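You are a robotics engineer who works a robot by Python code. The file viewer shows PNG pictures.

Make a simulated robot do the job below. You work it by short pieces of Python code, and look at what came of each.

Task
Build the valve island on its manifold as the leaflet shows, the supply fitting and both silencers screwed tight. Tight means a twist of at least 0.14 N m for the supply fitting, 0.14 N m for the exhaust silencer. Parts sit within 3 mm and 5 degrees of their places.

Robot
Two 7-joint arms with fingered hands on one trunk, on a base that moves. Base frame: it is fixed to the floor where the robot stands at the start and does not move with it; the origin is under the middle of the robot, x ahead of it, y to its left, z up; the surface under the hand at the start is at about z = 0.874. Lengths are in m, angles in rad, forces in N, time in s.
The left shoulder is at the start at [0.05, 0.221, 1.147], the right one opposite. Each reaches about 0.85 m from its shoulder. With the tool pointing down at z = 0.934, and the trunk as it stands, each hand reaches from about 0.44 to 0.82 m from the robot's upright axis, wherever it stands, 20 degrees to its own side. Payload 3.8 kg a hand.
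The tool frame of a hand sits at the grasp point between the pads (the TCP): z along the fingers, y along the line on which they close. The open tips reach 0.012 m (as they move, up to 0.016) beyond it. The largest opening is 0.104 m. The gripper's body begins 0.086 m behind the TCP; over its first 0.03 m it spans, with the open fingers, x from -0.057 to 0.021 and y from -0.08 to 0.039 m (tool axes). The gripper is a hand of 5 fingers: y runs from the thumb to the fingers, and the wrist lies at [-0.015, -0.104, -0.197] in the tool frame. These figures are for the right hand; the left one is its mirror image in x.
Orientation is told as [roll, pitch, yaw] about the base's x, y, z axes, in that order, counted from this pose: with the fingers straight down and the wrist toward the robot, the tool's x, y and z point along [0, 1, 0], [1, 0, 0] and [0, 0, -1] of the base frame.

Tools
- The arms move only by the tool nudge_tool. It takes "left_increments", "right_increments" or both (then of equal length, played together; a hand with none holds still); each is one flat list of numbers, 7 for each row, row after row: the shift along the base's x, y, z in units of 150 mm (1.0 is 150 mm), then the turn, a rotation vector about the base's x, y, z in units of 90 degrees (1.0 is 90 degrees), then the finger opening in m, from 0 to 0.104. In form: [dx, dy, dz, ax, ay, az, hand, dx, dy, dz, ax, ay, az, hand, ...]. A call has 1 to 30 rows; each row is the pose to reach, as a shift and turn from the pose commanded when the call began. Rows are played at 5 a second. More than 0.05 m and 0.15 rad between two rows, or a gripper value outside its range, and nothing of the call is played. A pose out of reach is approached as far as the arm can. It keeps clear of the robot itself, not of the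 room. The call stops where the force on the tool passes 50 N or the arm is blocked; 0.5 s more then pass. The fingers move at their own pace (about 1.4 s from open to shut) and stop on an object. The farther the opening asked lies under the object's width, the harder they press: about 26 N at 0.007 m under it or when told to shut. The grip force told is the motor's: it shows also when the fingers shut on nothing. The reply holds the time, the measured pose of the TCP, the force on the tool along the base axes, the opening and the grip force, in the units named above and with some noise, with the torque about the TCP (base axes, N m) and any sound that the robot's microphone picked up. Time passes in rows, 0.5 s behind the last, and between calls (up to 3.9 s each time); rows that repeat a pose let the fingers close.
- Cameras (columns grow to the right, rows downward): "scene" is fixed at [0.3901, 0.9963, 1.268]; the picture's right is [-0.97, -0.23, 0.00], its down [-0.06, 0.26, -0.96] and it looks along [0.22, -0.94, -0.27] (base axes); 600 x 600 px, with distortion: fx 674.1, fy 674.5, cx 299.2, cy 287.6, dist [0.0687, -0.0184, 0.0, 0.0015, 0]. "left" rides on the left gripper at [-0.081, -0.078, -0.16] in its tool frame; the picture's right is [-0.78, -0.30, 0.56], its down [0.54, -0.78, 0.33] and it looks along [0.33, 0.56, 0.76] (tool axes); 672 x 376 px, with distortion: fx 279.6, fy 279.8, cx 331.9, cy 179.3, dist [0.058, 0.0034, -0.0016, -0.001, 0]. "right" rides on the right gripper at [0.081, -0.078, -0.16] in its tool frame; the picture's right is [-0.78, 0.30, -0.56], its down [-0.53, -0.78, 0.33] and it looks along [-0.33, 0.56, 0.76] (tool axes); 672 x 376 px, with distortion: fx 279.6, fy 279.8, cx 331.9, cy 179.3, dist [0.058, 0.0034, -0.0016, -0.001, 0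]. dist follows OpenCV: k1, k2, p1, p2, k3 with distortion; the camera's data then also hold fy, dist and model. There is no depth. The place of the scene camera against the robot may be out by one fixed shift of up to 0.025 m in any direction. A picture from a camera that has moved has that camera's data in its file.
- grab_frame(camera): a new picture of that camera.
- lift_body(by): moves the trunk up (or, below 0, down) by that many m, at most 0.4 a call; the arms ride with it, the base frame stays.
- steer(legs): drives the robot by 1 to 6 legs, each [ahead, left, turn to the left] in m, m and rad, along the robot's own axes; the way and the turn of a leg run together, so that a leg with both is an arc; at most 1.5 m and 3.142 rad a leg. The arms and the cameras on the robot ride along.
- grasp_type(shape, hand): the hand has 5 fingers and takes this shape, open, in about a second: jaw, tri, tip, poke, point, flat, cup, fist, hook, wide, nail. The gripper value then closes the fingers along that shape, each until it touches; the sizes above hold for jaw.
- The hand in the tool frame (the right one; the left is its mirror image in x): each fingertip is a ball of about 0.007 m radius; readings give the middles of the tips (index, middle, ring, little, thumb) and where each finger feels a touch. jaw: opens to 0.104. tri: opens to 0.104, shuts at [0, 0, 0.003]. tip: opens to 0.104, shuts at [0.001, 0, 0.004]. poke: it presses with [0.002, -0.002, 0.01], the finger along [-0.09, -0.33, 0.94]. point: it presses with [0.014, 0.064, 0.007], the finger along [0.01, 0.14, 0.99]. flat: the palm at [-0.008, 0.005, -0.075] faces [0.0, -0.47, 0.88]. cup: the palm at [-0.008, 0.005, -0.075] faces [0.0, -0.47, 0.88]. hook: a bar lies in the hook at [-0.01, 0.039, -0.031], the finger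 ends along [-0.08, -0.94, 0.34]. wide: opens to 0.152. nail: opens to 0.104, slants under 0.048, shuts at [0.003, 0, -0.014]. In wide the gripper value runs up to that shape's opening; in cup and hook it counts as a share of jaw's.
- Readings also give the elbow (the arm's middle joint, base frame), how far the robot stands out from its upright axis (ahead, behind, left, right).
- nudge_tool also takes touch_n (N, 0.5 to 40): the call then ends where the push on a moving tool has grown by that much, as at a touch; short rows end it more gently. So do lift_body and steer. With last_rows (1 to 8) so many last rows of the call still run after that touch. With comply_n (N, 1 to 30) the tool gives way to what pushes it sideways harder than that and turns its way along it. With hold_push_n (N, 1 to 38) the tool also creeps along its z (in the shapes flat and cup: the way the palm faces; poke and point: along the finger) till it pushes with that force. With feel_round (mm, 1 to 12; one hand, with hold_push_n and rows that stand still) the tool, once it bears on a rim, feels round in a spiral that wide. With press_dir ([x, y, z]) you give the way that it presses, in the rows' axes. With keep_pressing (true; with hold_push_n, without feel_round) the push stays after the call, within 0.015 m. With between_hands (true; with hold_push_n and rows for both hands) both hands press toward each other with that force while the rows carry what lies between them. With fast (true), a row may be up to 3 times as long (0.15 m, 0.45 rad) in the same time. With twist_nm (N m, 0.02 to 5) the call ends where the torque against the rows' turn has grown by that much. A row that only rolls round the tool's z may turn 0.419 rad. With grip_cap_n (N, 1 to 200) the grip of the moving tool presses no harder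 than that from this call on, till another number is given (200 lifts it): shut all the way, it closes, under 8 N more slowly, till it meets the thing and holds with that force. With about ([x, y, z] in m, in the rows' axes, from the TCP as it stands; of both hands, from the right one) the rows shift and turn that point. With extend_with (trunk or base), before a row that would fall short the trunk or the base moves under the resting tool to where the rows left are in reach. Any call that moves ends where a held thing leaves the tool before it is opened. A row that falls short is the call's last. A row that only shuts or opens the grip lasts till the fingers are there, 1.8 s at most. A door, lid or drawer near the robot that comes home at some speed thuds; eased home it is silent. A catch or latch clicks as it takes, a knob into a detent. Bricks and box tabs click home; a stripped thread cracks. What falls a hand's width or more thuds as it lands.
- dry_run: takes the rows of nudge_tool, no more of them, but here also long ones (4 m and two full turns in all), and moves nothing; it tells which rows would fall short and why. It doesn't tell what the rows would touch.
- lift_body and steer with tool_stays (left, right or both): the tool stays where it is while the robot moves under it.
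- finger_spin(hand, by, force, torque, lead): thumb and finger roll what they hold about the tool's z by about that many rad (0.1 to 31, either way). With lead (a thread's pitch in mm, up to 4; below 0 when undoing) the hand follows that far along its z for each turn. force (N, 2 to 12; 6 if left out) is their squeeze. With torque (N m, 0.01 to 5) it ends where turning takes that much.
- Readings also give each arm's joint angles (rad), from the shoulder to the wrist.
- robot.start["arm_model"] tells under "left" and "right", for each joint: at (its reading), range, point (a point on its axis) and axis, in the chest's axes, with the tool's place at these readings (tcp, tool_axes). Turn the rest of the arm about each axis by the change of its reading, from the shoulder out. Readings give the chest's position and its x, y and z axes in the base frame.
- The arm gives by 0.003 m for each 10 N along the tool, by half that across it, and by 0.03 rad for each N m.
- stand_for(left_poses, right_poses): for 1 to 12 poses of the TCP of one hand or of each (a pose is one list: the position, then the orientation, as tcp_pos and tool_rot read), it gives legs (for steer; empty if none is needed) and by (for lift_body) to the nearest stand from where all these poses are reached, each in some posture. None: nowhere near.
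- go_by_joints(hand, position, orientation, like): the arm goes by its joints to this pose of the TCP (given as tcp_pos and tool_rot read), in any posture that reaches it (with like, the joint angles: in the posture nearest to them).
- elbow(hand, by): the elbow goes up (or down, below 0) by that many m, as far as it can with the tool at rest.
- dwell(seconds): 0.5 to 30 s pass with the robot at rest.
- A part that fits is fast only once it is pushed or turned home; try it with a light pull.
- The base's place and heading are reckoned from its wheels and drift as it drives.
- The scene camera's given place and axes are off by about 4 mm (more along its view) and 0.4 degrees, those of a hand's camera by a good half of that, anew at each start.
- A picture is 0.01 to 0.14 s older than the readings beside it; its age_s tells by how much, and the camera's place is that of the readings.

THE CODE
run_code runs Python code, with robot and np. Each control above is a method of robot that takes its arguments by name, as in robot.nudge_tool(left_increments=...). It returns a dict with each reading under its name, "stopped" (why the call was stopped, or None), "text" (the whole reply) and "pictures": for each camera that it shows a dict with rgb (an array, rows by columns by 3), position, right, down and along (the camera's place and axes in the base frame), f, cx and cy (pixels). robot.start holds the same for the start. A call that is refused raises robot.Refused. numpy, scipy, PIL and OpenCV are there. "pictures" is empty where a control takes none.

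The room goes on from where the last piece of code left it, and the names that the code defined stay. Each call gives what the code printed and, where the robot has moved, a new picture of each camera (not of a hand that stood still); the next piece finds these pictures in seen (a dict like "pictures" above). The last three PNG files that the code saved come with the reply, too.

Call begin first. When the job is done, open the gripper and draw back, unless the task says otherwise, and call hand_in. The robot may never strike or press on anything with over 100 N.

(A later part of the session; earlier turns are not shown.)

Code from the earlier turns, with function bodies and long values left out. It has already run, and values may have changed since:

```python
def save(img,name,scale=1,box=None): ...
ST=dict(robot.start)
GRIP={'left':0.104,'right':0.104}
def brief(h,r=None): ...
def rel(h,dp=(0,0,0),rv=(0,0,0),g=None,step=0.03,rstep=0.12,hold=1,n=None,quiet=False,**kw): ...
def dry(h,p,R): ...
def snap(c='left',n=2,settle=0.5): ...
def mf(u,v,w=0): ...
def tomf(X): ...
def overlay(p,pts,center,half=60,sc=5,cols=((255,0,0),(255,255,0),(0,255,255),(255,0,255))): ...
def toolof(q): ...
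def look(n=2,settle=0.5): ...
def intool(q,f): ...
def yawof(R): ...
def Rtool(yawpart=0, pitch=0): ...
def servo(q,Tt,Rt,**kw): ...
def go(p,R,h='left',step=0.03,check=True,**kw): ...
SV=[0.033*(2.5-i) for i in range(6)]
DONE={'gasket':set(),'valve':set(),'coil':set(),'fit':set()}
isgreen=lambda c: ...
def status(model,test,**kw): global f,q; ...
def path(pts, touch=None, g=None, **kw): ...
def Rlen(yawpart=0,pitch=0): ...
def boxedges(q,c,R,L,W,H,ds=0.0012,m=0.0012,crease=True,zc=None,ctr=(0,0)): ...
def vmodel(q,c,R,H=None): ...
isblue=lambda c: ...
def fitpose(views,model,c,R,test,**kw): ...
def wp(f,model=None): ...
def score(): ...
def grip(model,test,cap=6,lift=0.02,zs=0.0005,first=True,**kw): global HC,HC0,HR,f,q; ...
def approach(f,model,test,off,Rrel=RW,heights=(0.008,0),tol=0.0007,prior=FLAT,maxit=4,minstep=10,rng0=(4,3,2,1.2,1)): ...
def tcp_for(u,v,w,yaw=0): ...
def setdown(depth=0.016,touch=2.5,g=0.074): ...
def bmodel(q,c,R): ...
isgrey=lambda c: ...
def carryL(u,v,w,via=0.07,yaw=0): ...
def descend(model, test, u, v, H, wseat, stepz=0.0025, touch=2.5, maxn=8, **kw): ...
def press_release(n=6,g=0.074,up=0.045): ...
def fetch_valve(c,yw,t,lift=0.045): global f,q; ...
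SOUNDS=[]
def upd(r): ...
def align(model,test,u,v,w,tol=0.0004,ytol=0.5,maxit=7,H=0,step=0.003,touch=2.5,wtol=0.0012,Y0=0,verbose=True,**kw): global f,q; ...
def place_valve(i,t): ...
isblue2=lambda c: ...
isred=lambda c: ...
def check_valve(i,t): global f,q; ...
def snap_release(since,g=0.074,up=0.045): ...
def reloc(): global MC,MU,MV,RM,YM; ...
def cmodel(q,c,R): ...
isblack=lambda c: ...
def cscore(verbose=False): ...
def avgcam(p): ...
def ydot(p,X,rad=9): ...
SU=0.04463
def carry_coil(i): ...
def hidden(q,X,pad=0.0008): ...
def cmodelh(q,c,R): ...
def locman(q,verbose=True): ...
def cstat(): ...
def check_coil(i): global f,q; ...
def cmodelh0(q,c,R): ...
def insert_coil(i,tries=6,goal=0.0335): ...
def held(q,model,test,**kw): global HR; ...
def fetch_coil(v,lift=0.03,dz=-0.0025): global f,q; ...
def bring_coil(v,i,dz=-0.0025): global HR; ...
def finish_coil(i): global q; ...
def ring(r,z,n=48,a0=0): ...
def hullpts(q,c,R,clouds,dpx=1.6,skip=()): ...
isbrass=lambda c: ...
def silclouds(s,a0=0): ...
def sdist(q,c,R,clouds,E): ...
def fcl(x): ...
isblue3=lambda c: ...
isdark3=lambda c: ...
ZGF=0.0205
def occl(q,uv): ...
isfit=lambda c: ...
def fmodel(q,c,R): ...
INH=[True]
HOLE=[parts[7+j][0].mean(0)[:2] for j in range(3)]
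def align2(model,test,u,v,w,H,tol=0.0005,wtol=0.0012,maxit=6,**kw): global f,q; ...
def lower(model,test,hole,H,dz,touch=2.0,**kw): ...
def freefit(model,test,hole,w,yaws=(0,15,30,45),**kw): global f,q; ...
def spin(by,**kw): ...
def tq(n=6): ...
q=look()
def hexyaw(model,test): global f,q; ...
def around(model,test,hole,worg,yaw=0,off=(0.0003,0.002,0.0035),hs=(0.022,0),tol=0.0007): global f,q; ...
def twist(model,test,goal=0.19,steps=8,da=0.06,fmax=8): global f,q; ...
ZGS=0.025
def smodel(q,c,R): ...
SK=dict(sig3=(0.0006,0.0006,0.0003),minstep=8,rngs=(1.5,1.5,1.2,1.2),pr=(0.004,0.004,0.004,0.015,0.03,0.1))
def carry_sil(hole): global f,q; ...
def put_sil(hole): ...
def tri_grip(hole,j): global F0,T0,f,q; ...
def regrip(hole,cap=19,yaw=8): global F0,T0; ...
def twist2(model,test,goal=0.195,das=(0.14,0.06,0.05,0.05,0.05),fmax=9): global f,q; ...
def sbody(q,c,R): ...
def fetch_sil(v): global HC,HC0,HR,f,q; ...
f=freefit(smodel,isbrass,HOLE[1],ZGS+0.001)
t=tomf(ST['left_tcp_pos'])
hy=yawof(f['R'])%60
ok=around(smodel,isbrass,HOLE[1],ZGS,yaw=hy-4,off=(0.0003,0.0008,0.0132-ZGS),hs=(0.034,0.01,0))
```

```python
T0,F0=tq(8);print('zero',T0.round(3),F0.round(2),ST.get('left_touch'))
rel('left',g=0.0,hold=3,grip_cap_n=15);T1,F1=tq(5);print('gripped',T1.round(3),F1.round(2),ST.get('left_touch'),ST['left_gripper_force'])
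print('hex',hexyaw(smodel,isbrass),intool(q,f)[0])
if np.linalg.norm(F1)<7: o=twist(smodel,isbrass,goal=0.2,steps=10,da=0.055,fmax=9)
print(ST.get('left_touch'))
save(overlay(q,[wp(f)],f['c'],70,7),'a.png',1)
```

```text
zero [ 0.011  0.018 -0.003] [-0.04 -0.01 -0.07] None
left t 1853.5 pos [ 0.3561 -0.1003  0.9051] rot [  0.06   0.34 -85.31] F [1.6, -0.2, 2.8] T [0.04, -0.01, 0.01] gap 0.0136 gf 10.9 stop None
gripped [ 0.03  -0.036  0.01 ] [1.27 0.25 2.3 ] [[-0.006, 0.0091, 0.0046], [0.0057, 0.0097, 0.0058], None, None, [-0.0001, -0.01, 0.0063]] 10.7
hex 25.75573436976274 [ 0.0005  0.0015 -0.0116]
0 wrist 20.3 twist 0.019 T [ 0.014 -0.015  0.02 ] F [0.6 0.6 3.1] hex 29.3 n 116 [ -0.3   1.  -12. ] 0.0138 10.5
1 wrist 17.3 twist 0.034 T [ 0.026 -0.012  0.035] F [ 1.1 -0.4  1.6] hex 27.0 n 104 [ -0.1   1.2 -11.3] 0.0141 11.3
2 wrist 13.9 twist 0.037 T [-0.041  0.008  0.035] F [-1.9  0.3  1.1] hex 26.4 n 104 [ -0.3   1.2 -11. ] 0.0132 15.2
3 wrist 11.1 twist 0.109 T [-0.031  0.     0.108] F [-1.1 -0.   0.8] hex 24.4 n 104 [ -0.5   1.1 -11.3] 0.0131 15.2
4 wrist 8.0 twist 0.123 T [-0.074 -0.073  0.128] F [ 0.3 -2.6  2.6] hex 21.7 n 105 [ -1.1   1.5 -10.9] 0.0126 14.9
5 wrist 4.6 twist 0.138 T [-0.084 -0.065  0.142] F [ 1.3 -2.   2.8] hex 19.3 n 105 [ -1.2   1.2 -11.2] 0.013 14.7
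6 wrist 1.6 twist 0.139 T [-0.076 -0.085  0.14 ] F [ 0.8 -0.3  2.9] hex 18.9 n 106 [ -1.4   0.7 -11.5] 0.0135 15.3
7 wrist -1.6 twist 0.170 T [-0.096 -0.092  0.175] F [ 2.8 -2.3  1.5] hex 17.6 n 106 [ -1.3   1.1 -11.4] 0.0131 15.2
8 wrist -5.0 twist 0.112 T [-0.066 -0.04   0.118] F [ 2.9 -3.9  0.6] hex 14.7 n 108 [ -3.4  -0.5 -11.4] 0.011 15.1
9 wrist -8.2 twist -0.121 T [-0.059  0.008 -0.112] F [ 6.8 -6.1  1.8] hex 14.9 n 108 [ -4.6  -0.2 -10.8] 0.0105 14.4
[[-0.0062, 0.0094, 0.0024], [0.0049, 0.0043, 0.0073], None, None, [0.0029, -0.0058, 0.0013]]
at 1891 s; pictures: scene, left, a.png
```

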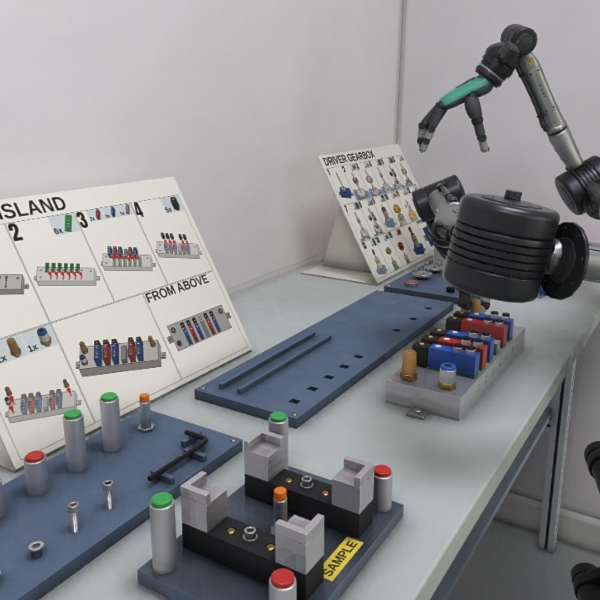

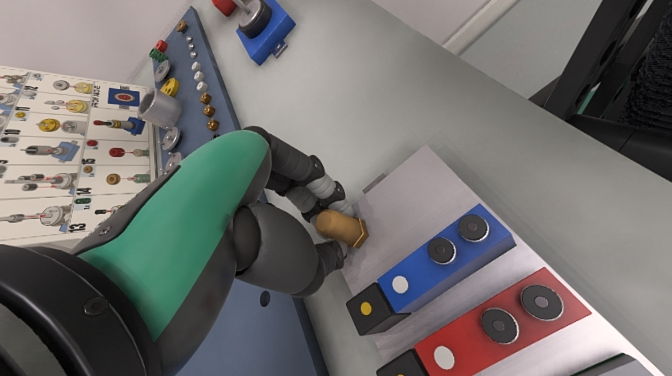

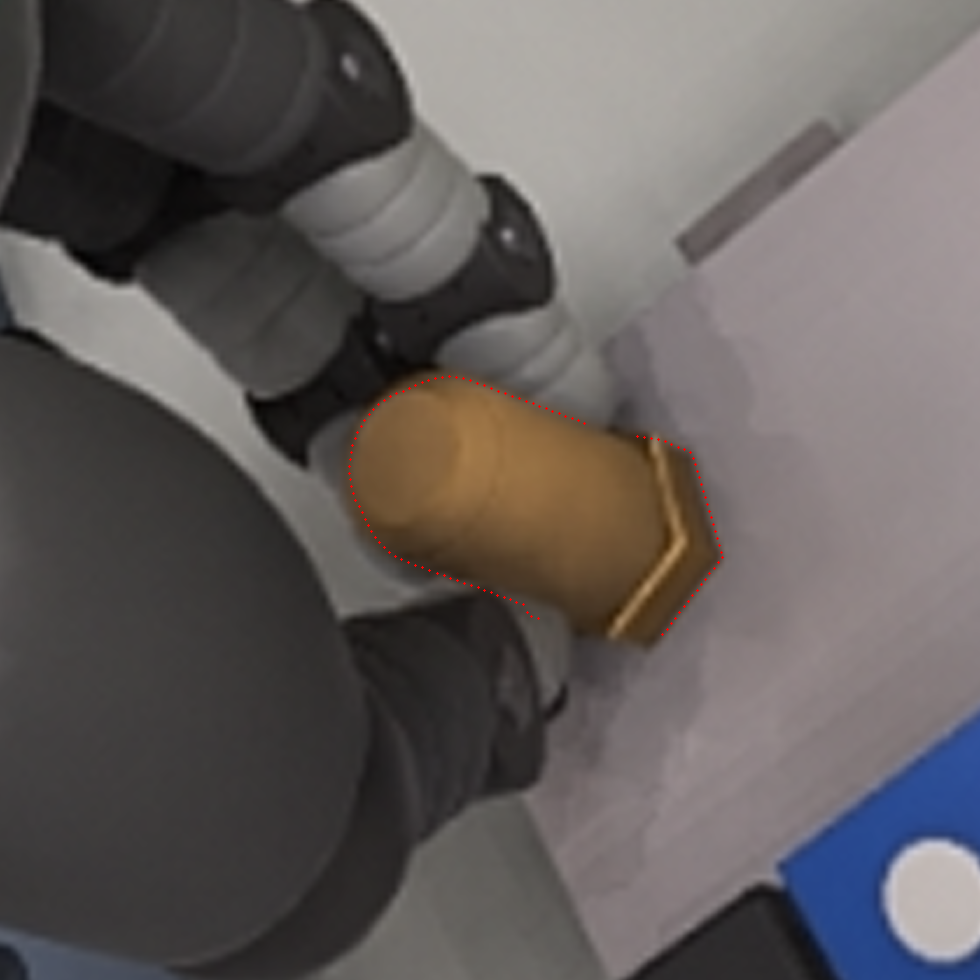

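```python
rel('left',g=0.0245,hold=4,grip_cap_n=10);print(ST.get('left_touch'),'hex',hexyaw(smodel,isbrass))
hy=yawof(f['R'])%60
rel('left',(0,0,0.006),step=0.003,touch_n=4,quiet=True)
ok=around(smodel,isbrass,HOLE[1],ZGS,yaw=hy+4,off=(0.0010,0.0008,0.0130-ZGS),hs=(0.006,0))
print(ok,tomf(toolof(q)[0]),ST.get('left_touch'),ST['left_mean force'])
if ok:
    T0,F0=tq(8);print('zero',T0.round(3),F0.round(2),ST.get('left_touch'))
    rel('left',g=0.0,hold=3,grip_cap_n=16);T1,F1=tq(5);print('gripped',T1.round(3),F1.round(2),ST.get('left_touch'),ST['left_gripper_force'])
    print('hex',hexyaw(smodel,isbrass),intool(q,f)[0])
    if np.linalg.norm(F1)<7: o=twist(smodel,isbrass,goal=0.195,steps=6,da=0.055,fmax=7)
print(ST.get('left_touch'))
save(overlay(q,[wp(f)],f['c'],70,7),'a.png',1)
```

```text
left t 1894.2 pos [ 0.3595 -0.102   0.9081] rot [   0.     -0.23 -117.11] F [-0.3, -0.3, -0.3] T [0.03, 0.01, -0.02] gap 0.0255 gf 0.1 stop None
None hex 15.076003944222677
  servo d(mm) [-1.35 -0.09  0.41] rot [-0.15 -0.45 27.47]
  servo d(mm) [ 0.55  0.31 -6.99] rot [ 0.09  0.27 -0.01]
  servo d(mm) [-0.84 -0.16  1.16] rot [-0.39  0.1   0.  ]
  part in tool [  1.03   1.15 -12.7 ] hex 14.0 n 116
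True [ 0.0395 -0.1344  0.012 ] None [-0.04, -0.12, 0.26]
zero [ 0.001 -0.009  0.014] [-0.05 -0.09  0.06] None
left t 1907.9 pos [ 0.3534 -0.0993  0.9049] rot [ -0.11  -0.34 -89.73] F [-1.4, -1.1, 2.5] T [0.02, 0.01, 0.04] gap 0.0132 gf 12.8 stop None
gripped [-0.052 -0.01   0.03 ] [-1.02 -0.38  2.59] [[-0.0058, 0.0074, 0.0048], [0.0046, 0.0097, 0.0082], None, None, [0.0016, -0.0093, 0.0047]] 16.1
hex 16.052077806743945 [ 0.0015  0.0008 -0.0118]
0 wrist 16.3 twist 0.058 T [-0.014  0.049  0.059] F [-1.9  0.8  0.9] hex 15.3 n 90 [  2.3   0.9 -11.1] 0.0105 15.7
1 wrist 13.4 twist 0.193 T [-0.014 -0.026  0.194] F [ 0.5 -0.3  1.2] hex 15.5 n 99 [  1.8   1.2 -10.4] 0.0099 16.0
2 wrist 10.2 twist 0.213 T [-0.009 -0.039  0.216] F [1.7 0.3 1.1] hex 13.4 n 104 [  2.    1.5 -10.3] 0.0108 16.0
[[-0.0069, 0.0081, 0.0057], [0.0057, 0.0104, 0.0084], None, None, [0.0012, -0.0091, 0.0036]]
at 1922 s; pictures: scene, left, a.png
```

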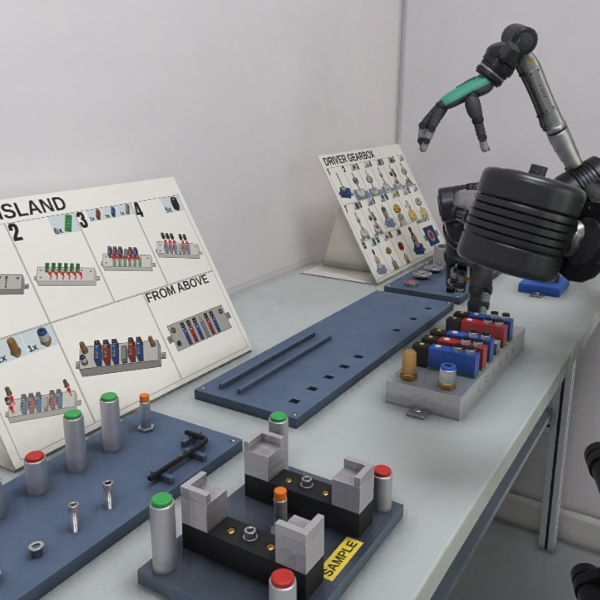

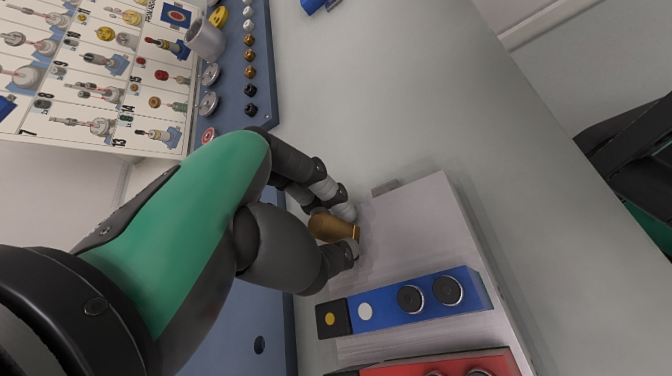

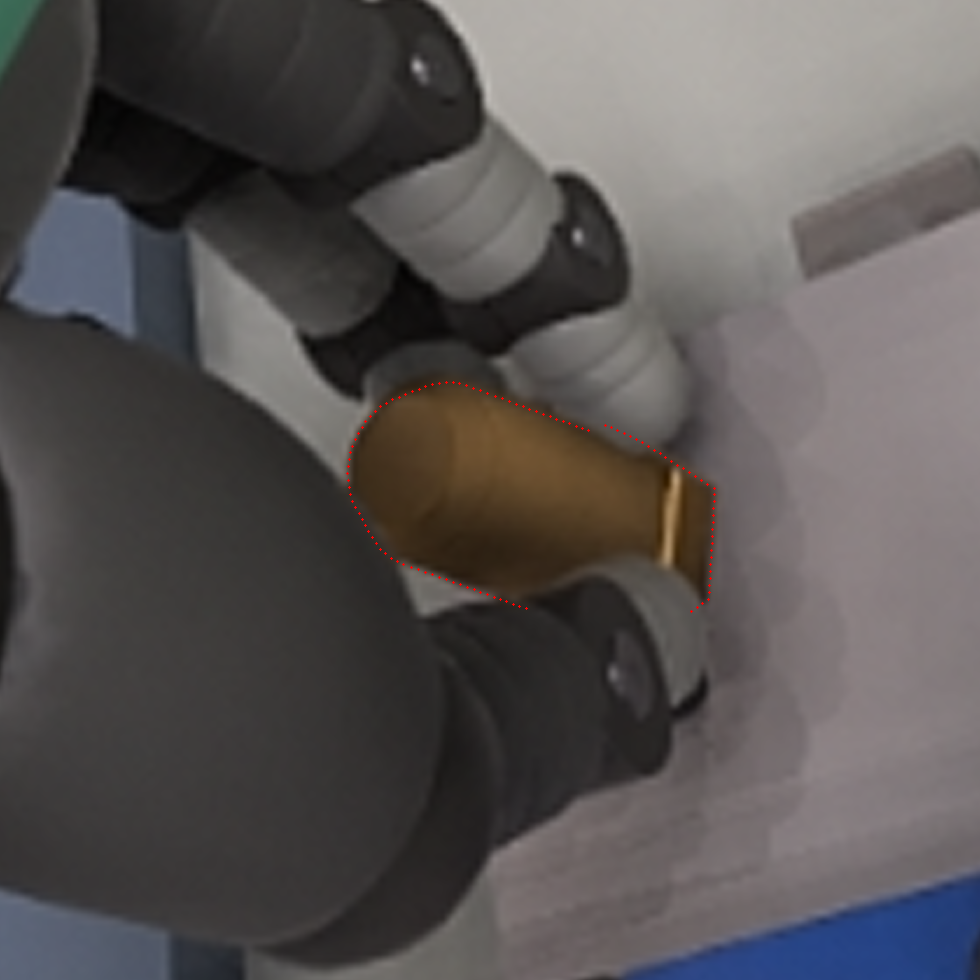

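```python
rel('left',g=0.0235,hold=4,grip_cap_n=10);print(ST.get('left_touch'),'hex',hexyaw(smodel,isbrass))
rel('left',(0,0,0.07),step=0.008,touch_n=4,quiet=True)
upd(robot.grasp_type(shape='tip',hand='left'));rel('left',g=0.03,hold=2,quiet=True)
INH[0]=False
tests={0:isblue2,1:isred,2:isblue2,4:isred,5:isblue2}
shots=[]
for vv,idx in((-0.125,(5,4)),(-0.02,(2,1)),(0.04,(0,))):
    go(mf(0.085,vv,0.085),Rtool(0),step=0.02)
    for i in idx:
        check_coil(i);check_valve(i,tests[i])
    shots.append(q)
    if vv<-0.1: f=freefit(smodel,isbrass,HOLE[1],ZGS)
go(mf(0.075,0.125,0.085),Rtool(0),step=0.02)
f=freefit(smodel,isbrass,HOLE[0],ZGS);f=freefit(fmodel,isfit,HOLE[2],ZGF);shots.append(q)
save(np.vstack([np.hstack([s['rgb'] for s in shots[:2]]),np.hstack([s['rgb'] for s in shots[2:]])]),'a.png',1)
print(SOUNDS)
```

```text
left t 1923.7 pos [ 0.3533 -0.0995  0.9076] rot [ -0.11  -0.34 -98.89] F [0.4, 0.8, 0.0] T [0.04, 0.01, 0.0] gap 0.0243 gf 0.1 stop None
None hex 10.5601717570242
coil 6 mf(mm) [ 44.89 -82.22  30.2 ] rpy [-0.  0. -0.] n 23 med 0.03 bias -0.02 sd [0.33 0.29 1.83] [0.57 0.57 1.15]
valve 6 mf(mm) [ -0.05 -82.39  31.  ] rpy [-4.17  0.83  0.9 ] n 206 med 0.25 bias -0.17 sd [0.05 0.05 0.33] [0.11 0.47 0.06]
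coil 5 mf(mm) [ 44.88 -49.29  30.2 ] rpy [-0.03 -0.03  0.  ] n 24 med 0.09 bias 0.02 sd [0.36 0.05 2.03] [0.57 0.57 1.15]
valve 5 mf(mm) [ -0.23 -49.34  31.03] rpy [-0.29 -0.17 -0.18] n 147 med 0.08 bias 0.07 sd [0.05 0.02 0.28] [1.01 0.68 0.04]
score 0.85 mf(mm) [  40.74 -134.03   28.37] rpy [ 0.5   0.12 11.66] n 99 med 0.21 bias 0.17 sd [0.06 0.44 1.05] [0.22 0.14 0.71]
   in tool [-43.72   9.22  58.27]
coil 3 mf(mm) [44.63 16.3  30.44] rpy [ 0.01 -0.02  0.  ] n 24 med 0.08 bias 0.01 sd [0.32 0.33 1.74] [0.57 0.57 1.15]
valve 3 mf(mm) [-0.26 15.9  30.37] rpy [ 1.46 -0.76 -0.07] n 159 med 0.14 bias -0.11 sd [0.05 0.06 0.31] [0.56 0.57 0.12]
coil 2 mf(mm) [44.73 49.12 29.98] rpy [ 0.03  0.02 -0.  ] n 24 med 0.04 bias 0.02 sd [0.36 0.08 2.  ] [0.57 0.57 1.15]
valve 2 mf(mm) [-0.36 49.08 30.59] rpy [-0.23 -0.54  0.06] n 146 med 0.07 bias 0.03 sd [0.05 0.02 0.28] [0.98 0.68 0.05]
coil 1 mf(mm) [44.61 82.39 30.43] rpy [-0.   -0.03  0.  ] n 24 med 0.05 bias -0.02 sd [0.32 0.3  1.82] [0.57 0.57 1.15]
valve 1 mf(mm) [-0.41 82.12 30.95] rpy [ 1.85 -1.27  0.31] n 163 med 0.20 bias -0.17 sd [0.05 0.06 0.32] [0.53 0.55 0.1 ]
score 0.86 mf(mm) [ 40.53 135.46  28.45] rpy [ 0.37  0.09 17.94] n 96 med 0.21 bias 0.17 sd [0.13 0.39 1.08] [0.22 0.14 0.71]
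   in tool [-35.14 -10.88  56.36]
score 0.56 mf(mm) [-10.92 135.45  22.86] rpy [-0.12  0.05 14.92] n 121 med 0.17 bias 0.14 sd [0.13 0.31 1.09] [0.15 0.14 0.6 ]
   in tool [-86.66 -10.75  61.86]
[(622.4, 'heard: snap'), (668.8, 'heard: snap'), (713.6, 'heard: snap'), (760.3, 'heard: snap'), (840.2, 'heard: snap'), (901.0, 'heard: snap'), (967.2, 'heard: snap'), (1032.5, 'heard: snap'), (1095.2, 'heard: snap'), (1154.2, 'heard: snap')]
at 1945 s; pictures: scene, left, c.png, a.png
```

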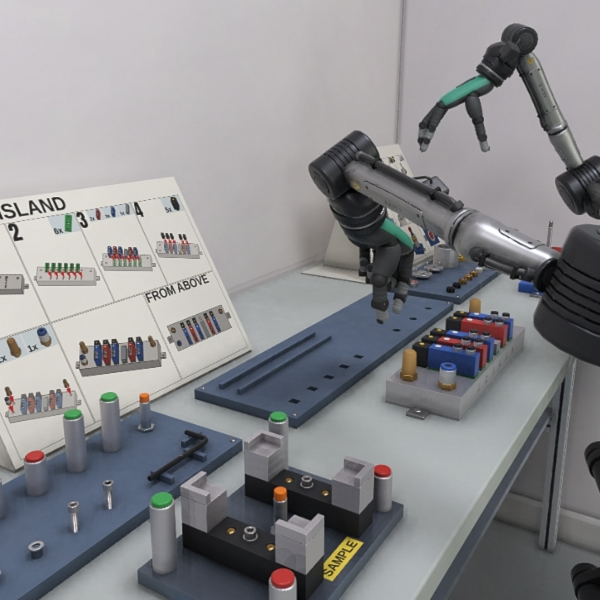

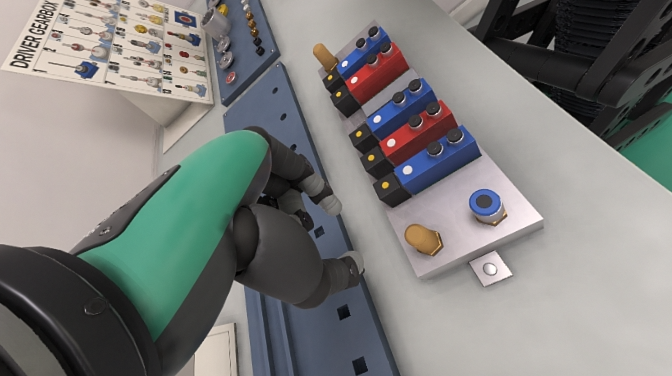

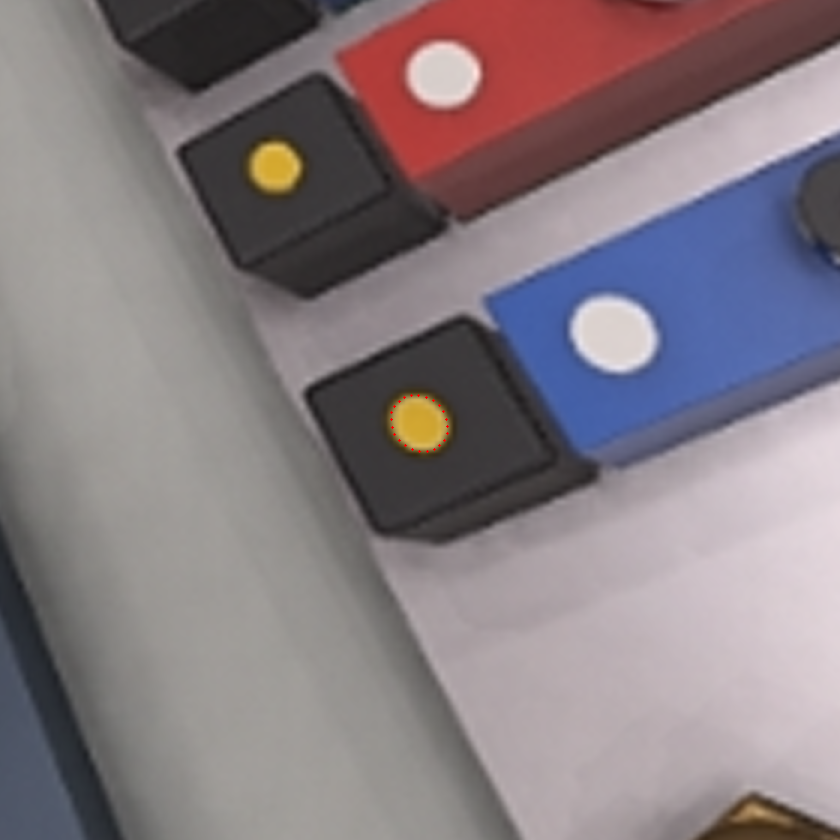

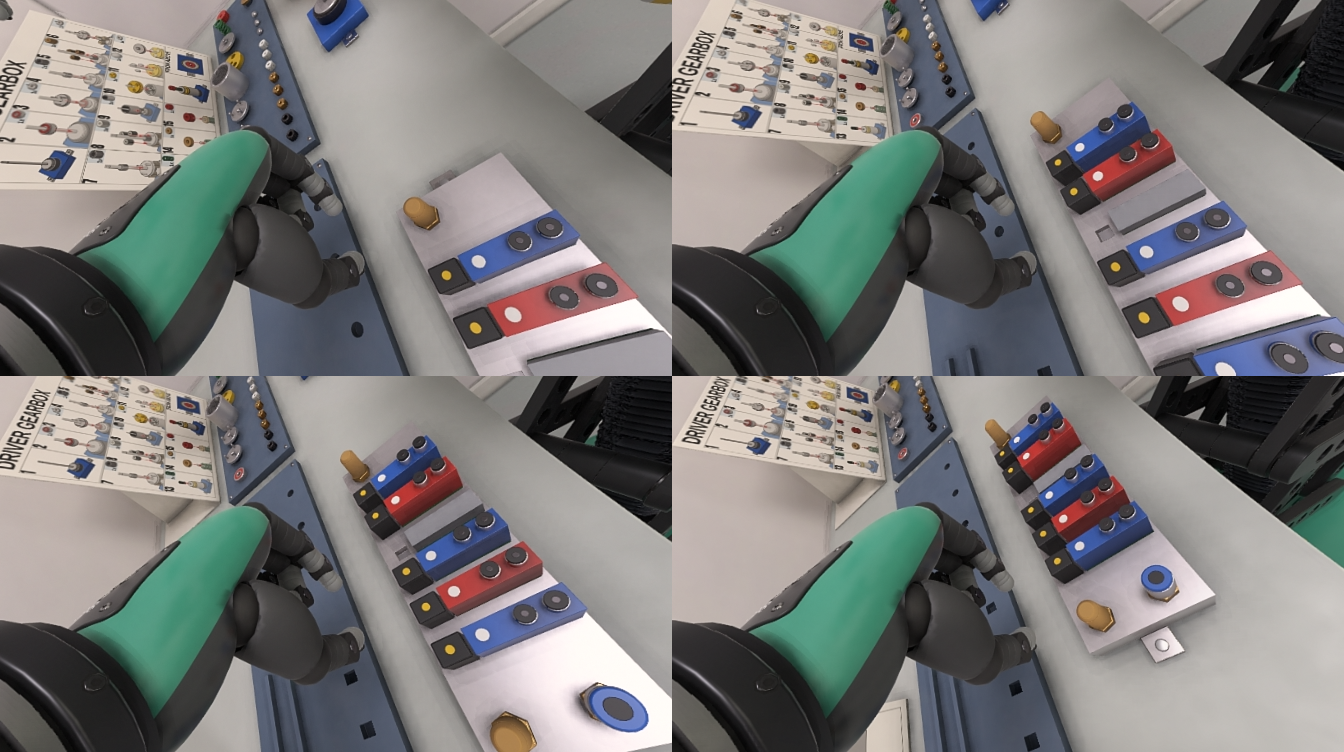

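```python
upd(robot.grasp_type(shape='poke',hand='left'));print(ST['left_fingertips']);n0=len(SOUNDS)
GRIP['left']=0.0
for i in(0,2,5):
    go(mf(SU+0.003,SV[i]+0.001,0.07),Rtool(0),step=0.015)
    q=locman(look(),False)
    servo(q,mf(SU+0.003,SV[i]+0.001,0.047),Rtool(0),step=0.004,quiet=True,touch_n=2)
    r=rel('left',(0,0,-0.011),n=11,touch_n=2,quiet=True);print(i+1,ST.get('left_touch'),tomf(ST['left_tcp_pos']))
    if r['stopped'] and ST.get('left_touch') and ST['left_touch'][0] and not any(ST['left_touch'][1:]):
        rel('left',hold=6,hold_push_n=6,press_dir=[0,0,-1]);print('   pressed at',tomf(ST['left_tcp_pos']))
    rel('left',(0,0,0.03),step=0.005,quiet=True)
print('new sounds',SOUNDS[n0:])
rel('left',(0,0,0.02),quiet=True)
upd(robot.grasp_type(shape='tip',hand='left'));rel('left',g=0.03,hold=2,quiet=True)
go(mf(0.06,-0.06,0.085),Rtool(0),step=0.02);check_valve(5,isblue2);check_valve(4,isred)
save(overlay(q,[],mf(0.01,-0.09,0.02),100,5),'a.png',1)
```

```text
[[-0.0014, 0.0053, 0.0033], [0.0092, -0.0031, -0.0415], [0.0244, -0.0073, -0.052], [0.0375, -0.0087, -0.0574], [-0.0098, 0.0013, -0.0395]]
  servo d(mm) [  1.54  -1.69 -24.16] rot [-0.22 -0.36  0.15]
left t 1952.7 pos [0.4294 0.1033 0.9334] rot [  -0.17   -0.29 -108.8 ] F [-1.1, -0.1, 1.7] T [0.0, 0.02, 0.0] gap 0.0001 gf 0.0 stop stopped in row 9 (left hand): the force on the tool changed by as much as was asked; the commanded pose now lies on the row's line, as far along as the tool got
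1 [[-0.0049, 0.0031, 0.0107], None, None, None, None] [0.0456 0.0817 0.0402]
left t 1954.6 pos [0.4314 0.1039 0.9322] rot [   0.06   -0.34 -108.86] F [1.0, -1.6, 5.2] T [0.0, 0.02, 0.0] gap 0.0001 gf 0.0 stop None
   pressed at [0.0473 0.083  0.039 ]
  servo d(mm) [  1.74  -0.81 -21.02] rot [-0.03  0.35 -0.29]
left t 1963.1 pos [0.4108 0.0406 0.9322] rot [  -0.06   -0.23 -109.09] F [0.4, 0.5, 0.2] T [0.03, -0.01, 0.02] gap 0.0001 gf 0.1 stop stopped in row 11 (left hand): the force on the tool changed by as much as was asked; the commanded pose now lies on the row's line, as far along as the tool got
3 None [0.0482 0.0164 0.039 ]
  servo d(mm) [  0.39  -1.51 -24.19] rot [ 0.02 -0.17 -0.21]
left t 1971.9 pos [ 0.3784 -0.0534  0.9334] rot [   0.11    0.11 -108.69] F [-0.4, 0.1, -0.1] T [0.0, 0.0, -0.02] gap 0.0001 gf 0.1 stop stopped in row 8 (left hand): the force on the tool changed by as much as was asked; the commanded pose now lies on the row's line, as far along as the tool got
6 [[-0.0055, 0.0041, 0.0106], None, None, None, None] [ 0.0477 -0.083   0.0402]
left t 1973.5 pos [ 0.3783 -0.0537  0.9331] rot [   0.23    0.   -108.58] F [0.8, 0.2, 6.0] T [0.0, 0.07, -0.02] gap 0.0001 gf 0.2 stop None
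   pressed at [ 0.0477 -0.0833  0.0399]
new sounds []
valve 6 mf(mm) [  0.2  -82.97  29.94] rpy [ 1.48 -0.29  0.68] n 204 med 0.13 bias 0.09 sd [0.05 0.16 0.32] [0.13 0.26 0.15]
valve 5 mf(mm) [  0.15 -50.02  29.87] rpy [ 0.9  -0.17 -0.09] n 229 med 0.08 bias 0.02 sd [0.05 0.09 0.27] [0.1  0.22 0.09]
at 1982 s; pictures: scene, left, a.png
```

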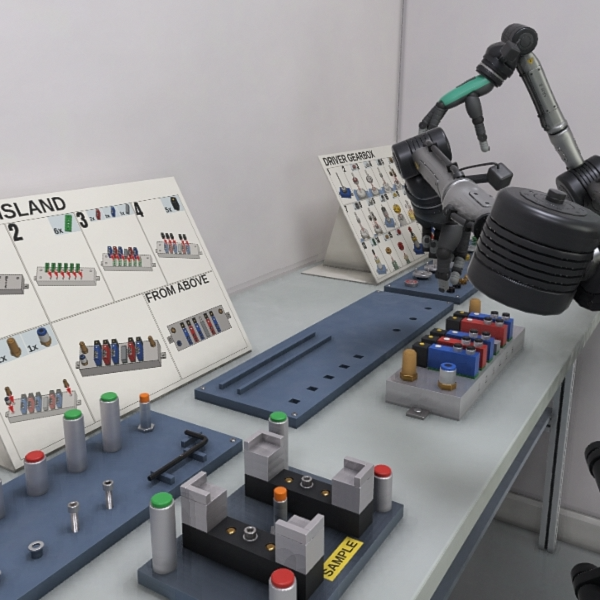

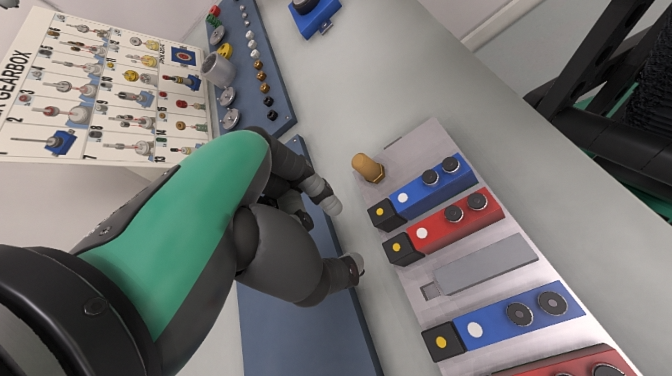

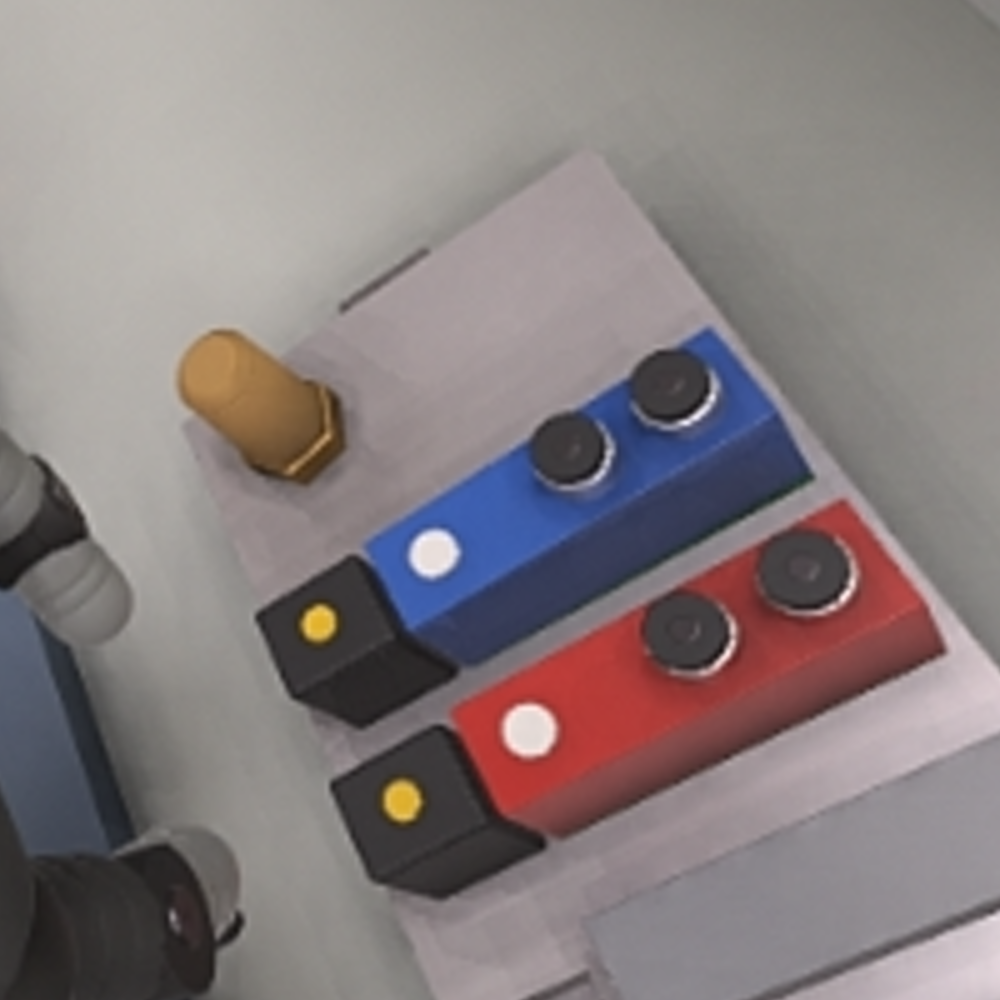

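```python
upd(robot.grasp_type(shape='poke',hand='left'));GRIP['left']=0.0
go(mf(SU+0.003,SV[2]+0.001,0.07),Rtool(0),step=0.015)
q=locman(look(),False)
servo(q,mf(SU+0.003,SV[2]+0.001,0.047),Rtool(0),step=0.004,quiet=True,touch_n=2)
r=rel('left',(0,0,-0.011),n=11,touch_n=2,quiet=True)
if r['stopped']: rel('left',hold=6,hold_push_n=6,press_dir=[0,0,-1]);print('   pressed at',tomf(ST['left_tcp_pos']),ST.get('left_touch'))
rel('left',(0,0,0.08),step=0.008,quiet=True);print('new sounds',SOUNDS[n0:])
upd(robot.grasp_type(shape='jaw',hand='left'));GRIP['left']=0.104
rel('left',(0,0,0.08),g=0.104,quiet=True)
print(dry('left',np.array([0.40,0.30,1.15]),Rtool(15))['text'][:100])
go(np.array([0.40,0.30,1.15]),Rtool(15),step=0.025);brief('left');print(ST['left_elbow'])
sc=snap('scene',8,1);save(sc['rgb'],'b.png',6,(375,280,540,430))
save(sc['rgb'],'c.png',5,(0,190,250,450))
```

```text
servo d(mm) [  0.86  -0.32 -22.27] rot [ 0.03 -0.17  0.24]
left t 1990.9 pos [0.4108 0.0429 0.9333] rot [  -0.11   -0.06 -108.58] F [0.4, 0.2, 0.6] T [0.0, 0.0, 0.01] gap 0.0 gf 0.1 stop stopped in row 10 (left hand): the force on the tool changed by as much as was asked; the commanded pose now lies on the row's line, as far along as the tool got
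left t 1992.8 pos [0.411  0.0435 0.9325] rot [  -0.11   -0.17 -108.46] F [-1.4, 0.0, 5.8] T [0.02, 0.07, 0.01] gap 0.0 gf 0.0 stop None
   pressed at [0.0474 0.0192 0.0393] [[-0.0049, 0.001, 0.0105], None, None, None, None]
new sounds []
every row is in reach
left fingertips at the last pose, as now bent (base frame): [[0.392, 0.247, 1.
left t 2002.1 pos [0.4    0.2996 1.15  ] rot [  0.11  -0.29 -93.97] F [-0.1, -0.3, -0.1] T [0.0, -0.03, 0.01] gap 0.0979 gf 0.0 stop None
[0.2001, 0.4764, 1.113]
at 2005 s; pictures: scene, left, b.png, c.png
```

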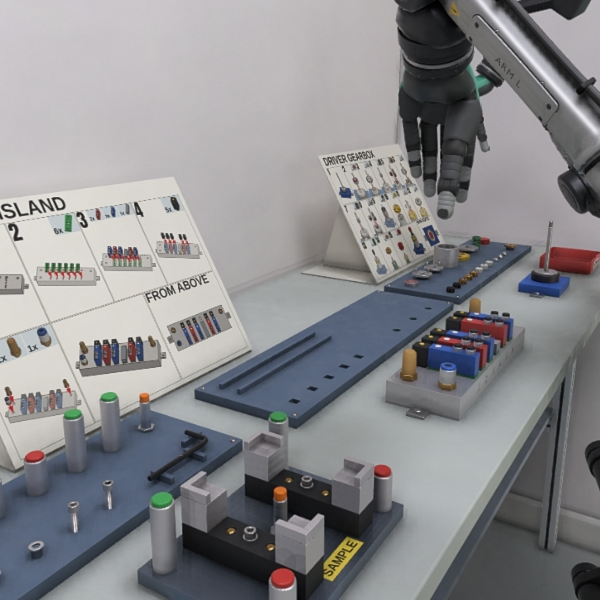

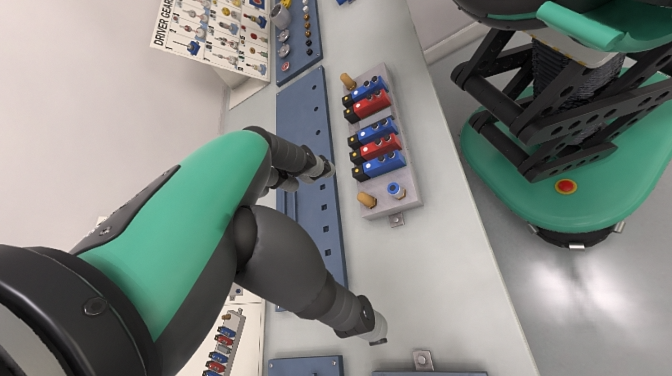

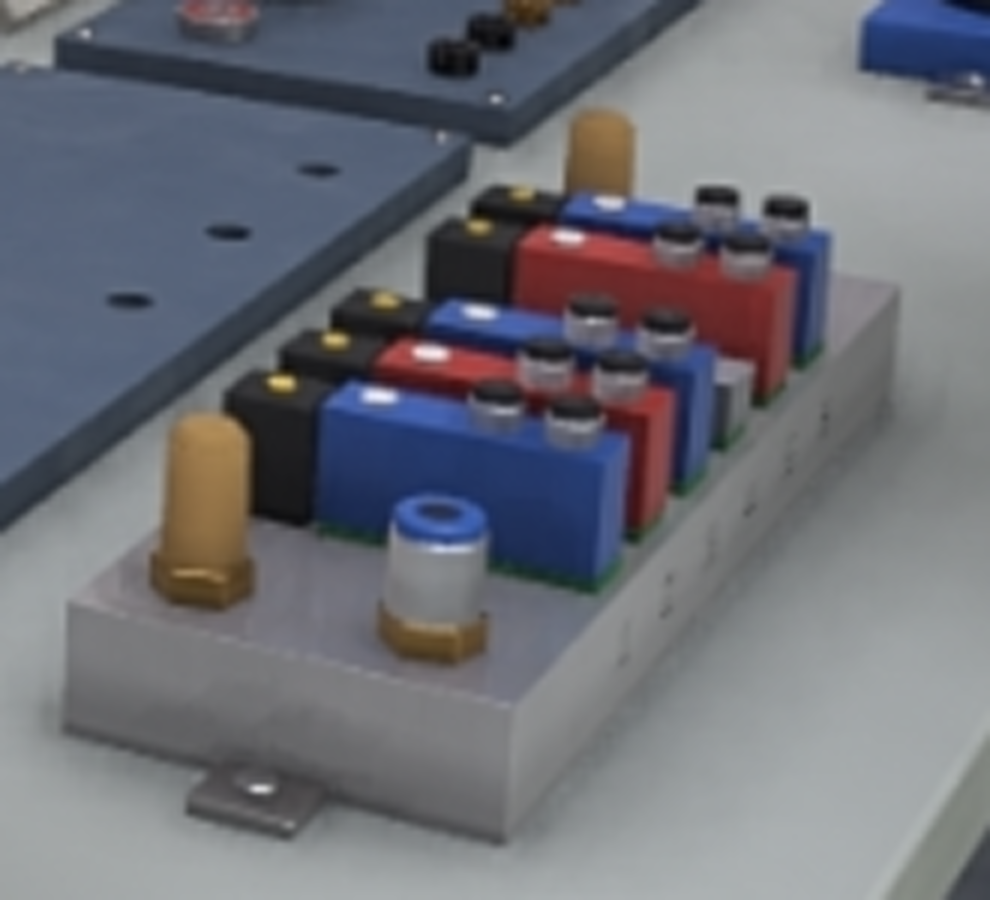

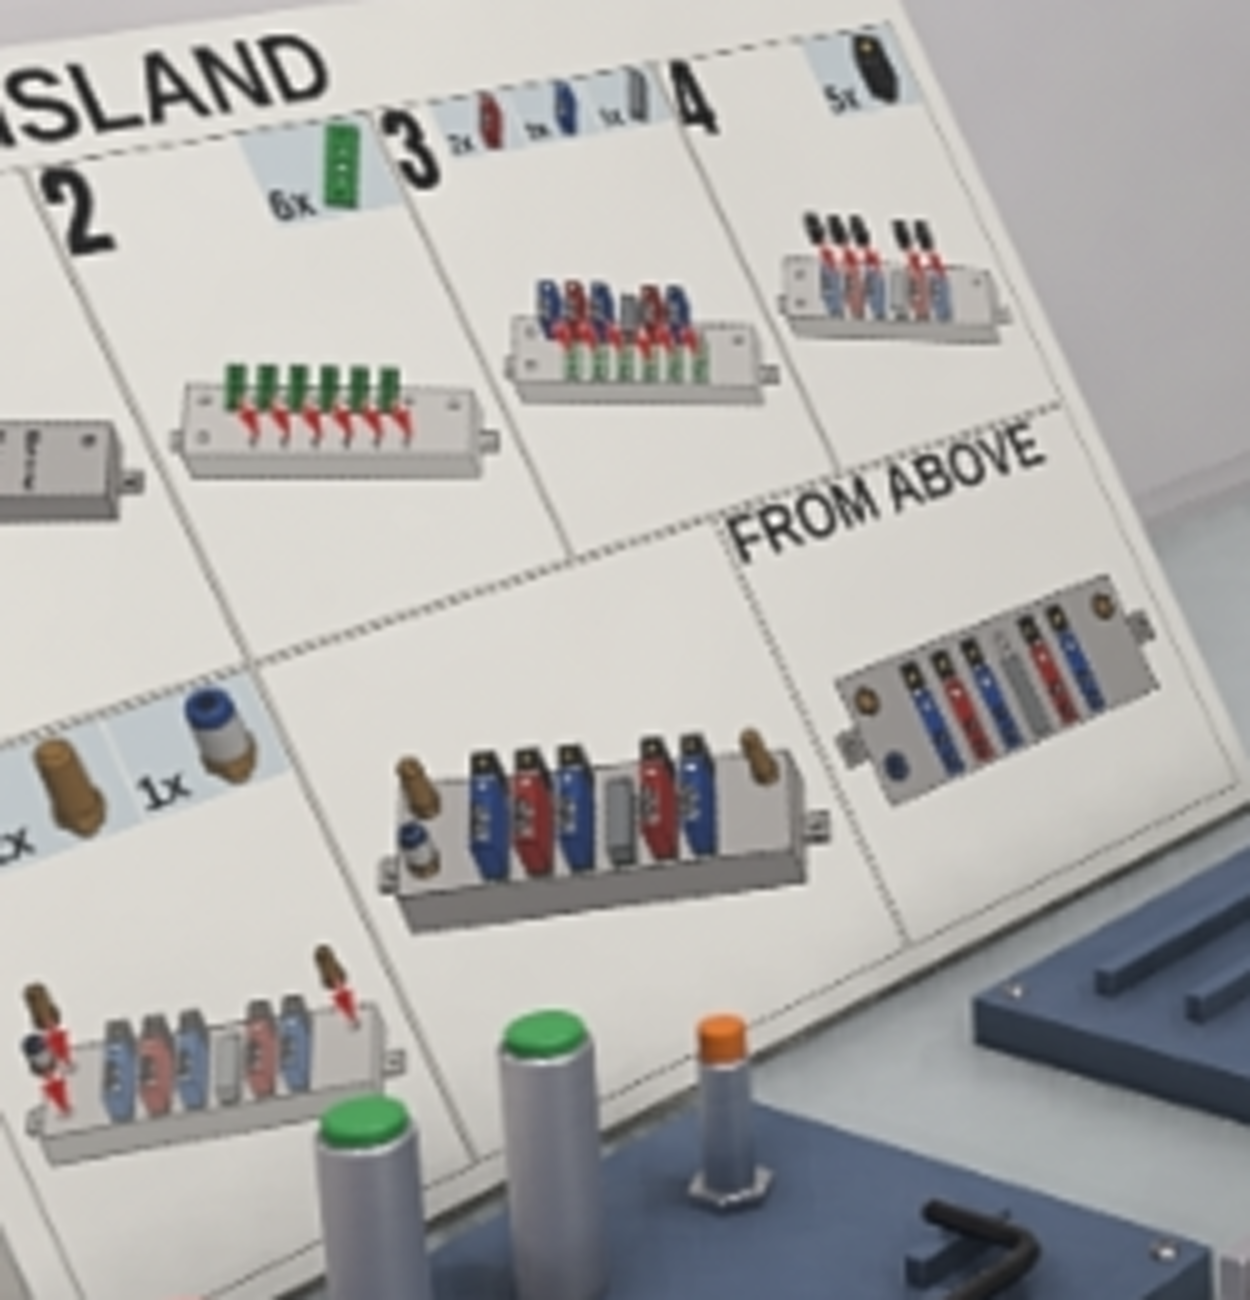

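Request:
hand_in()

```text
Handed in.
```

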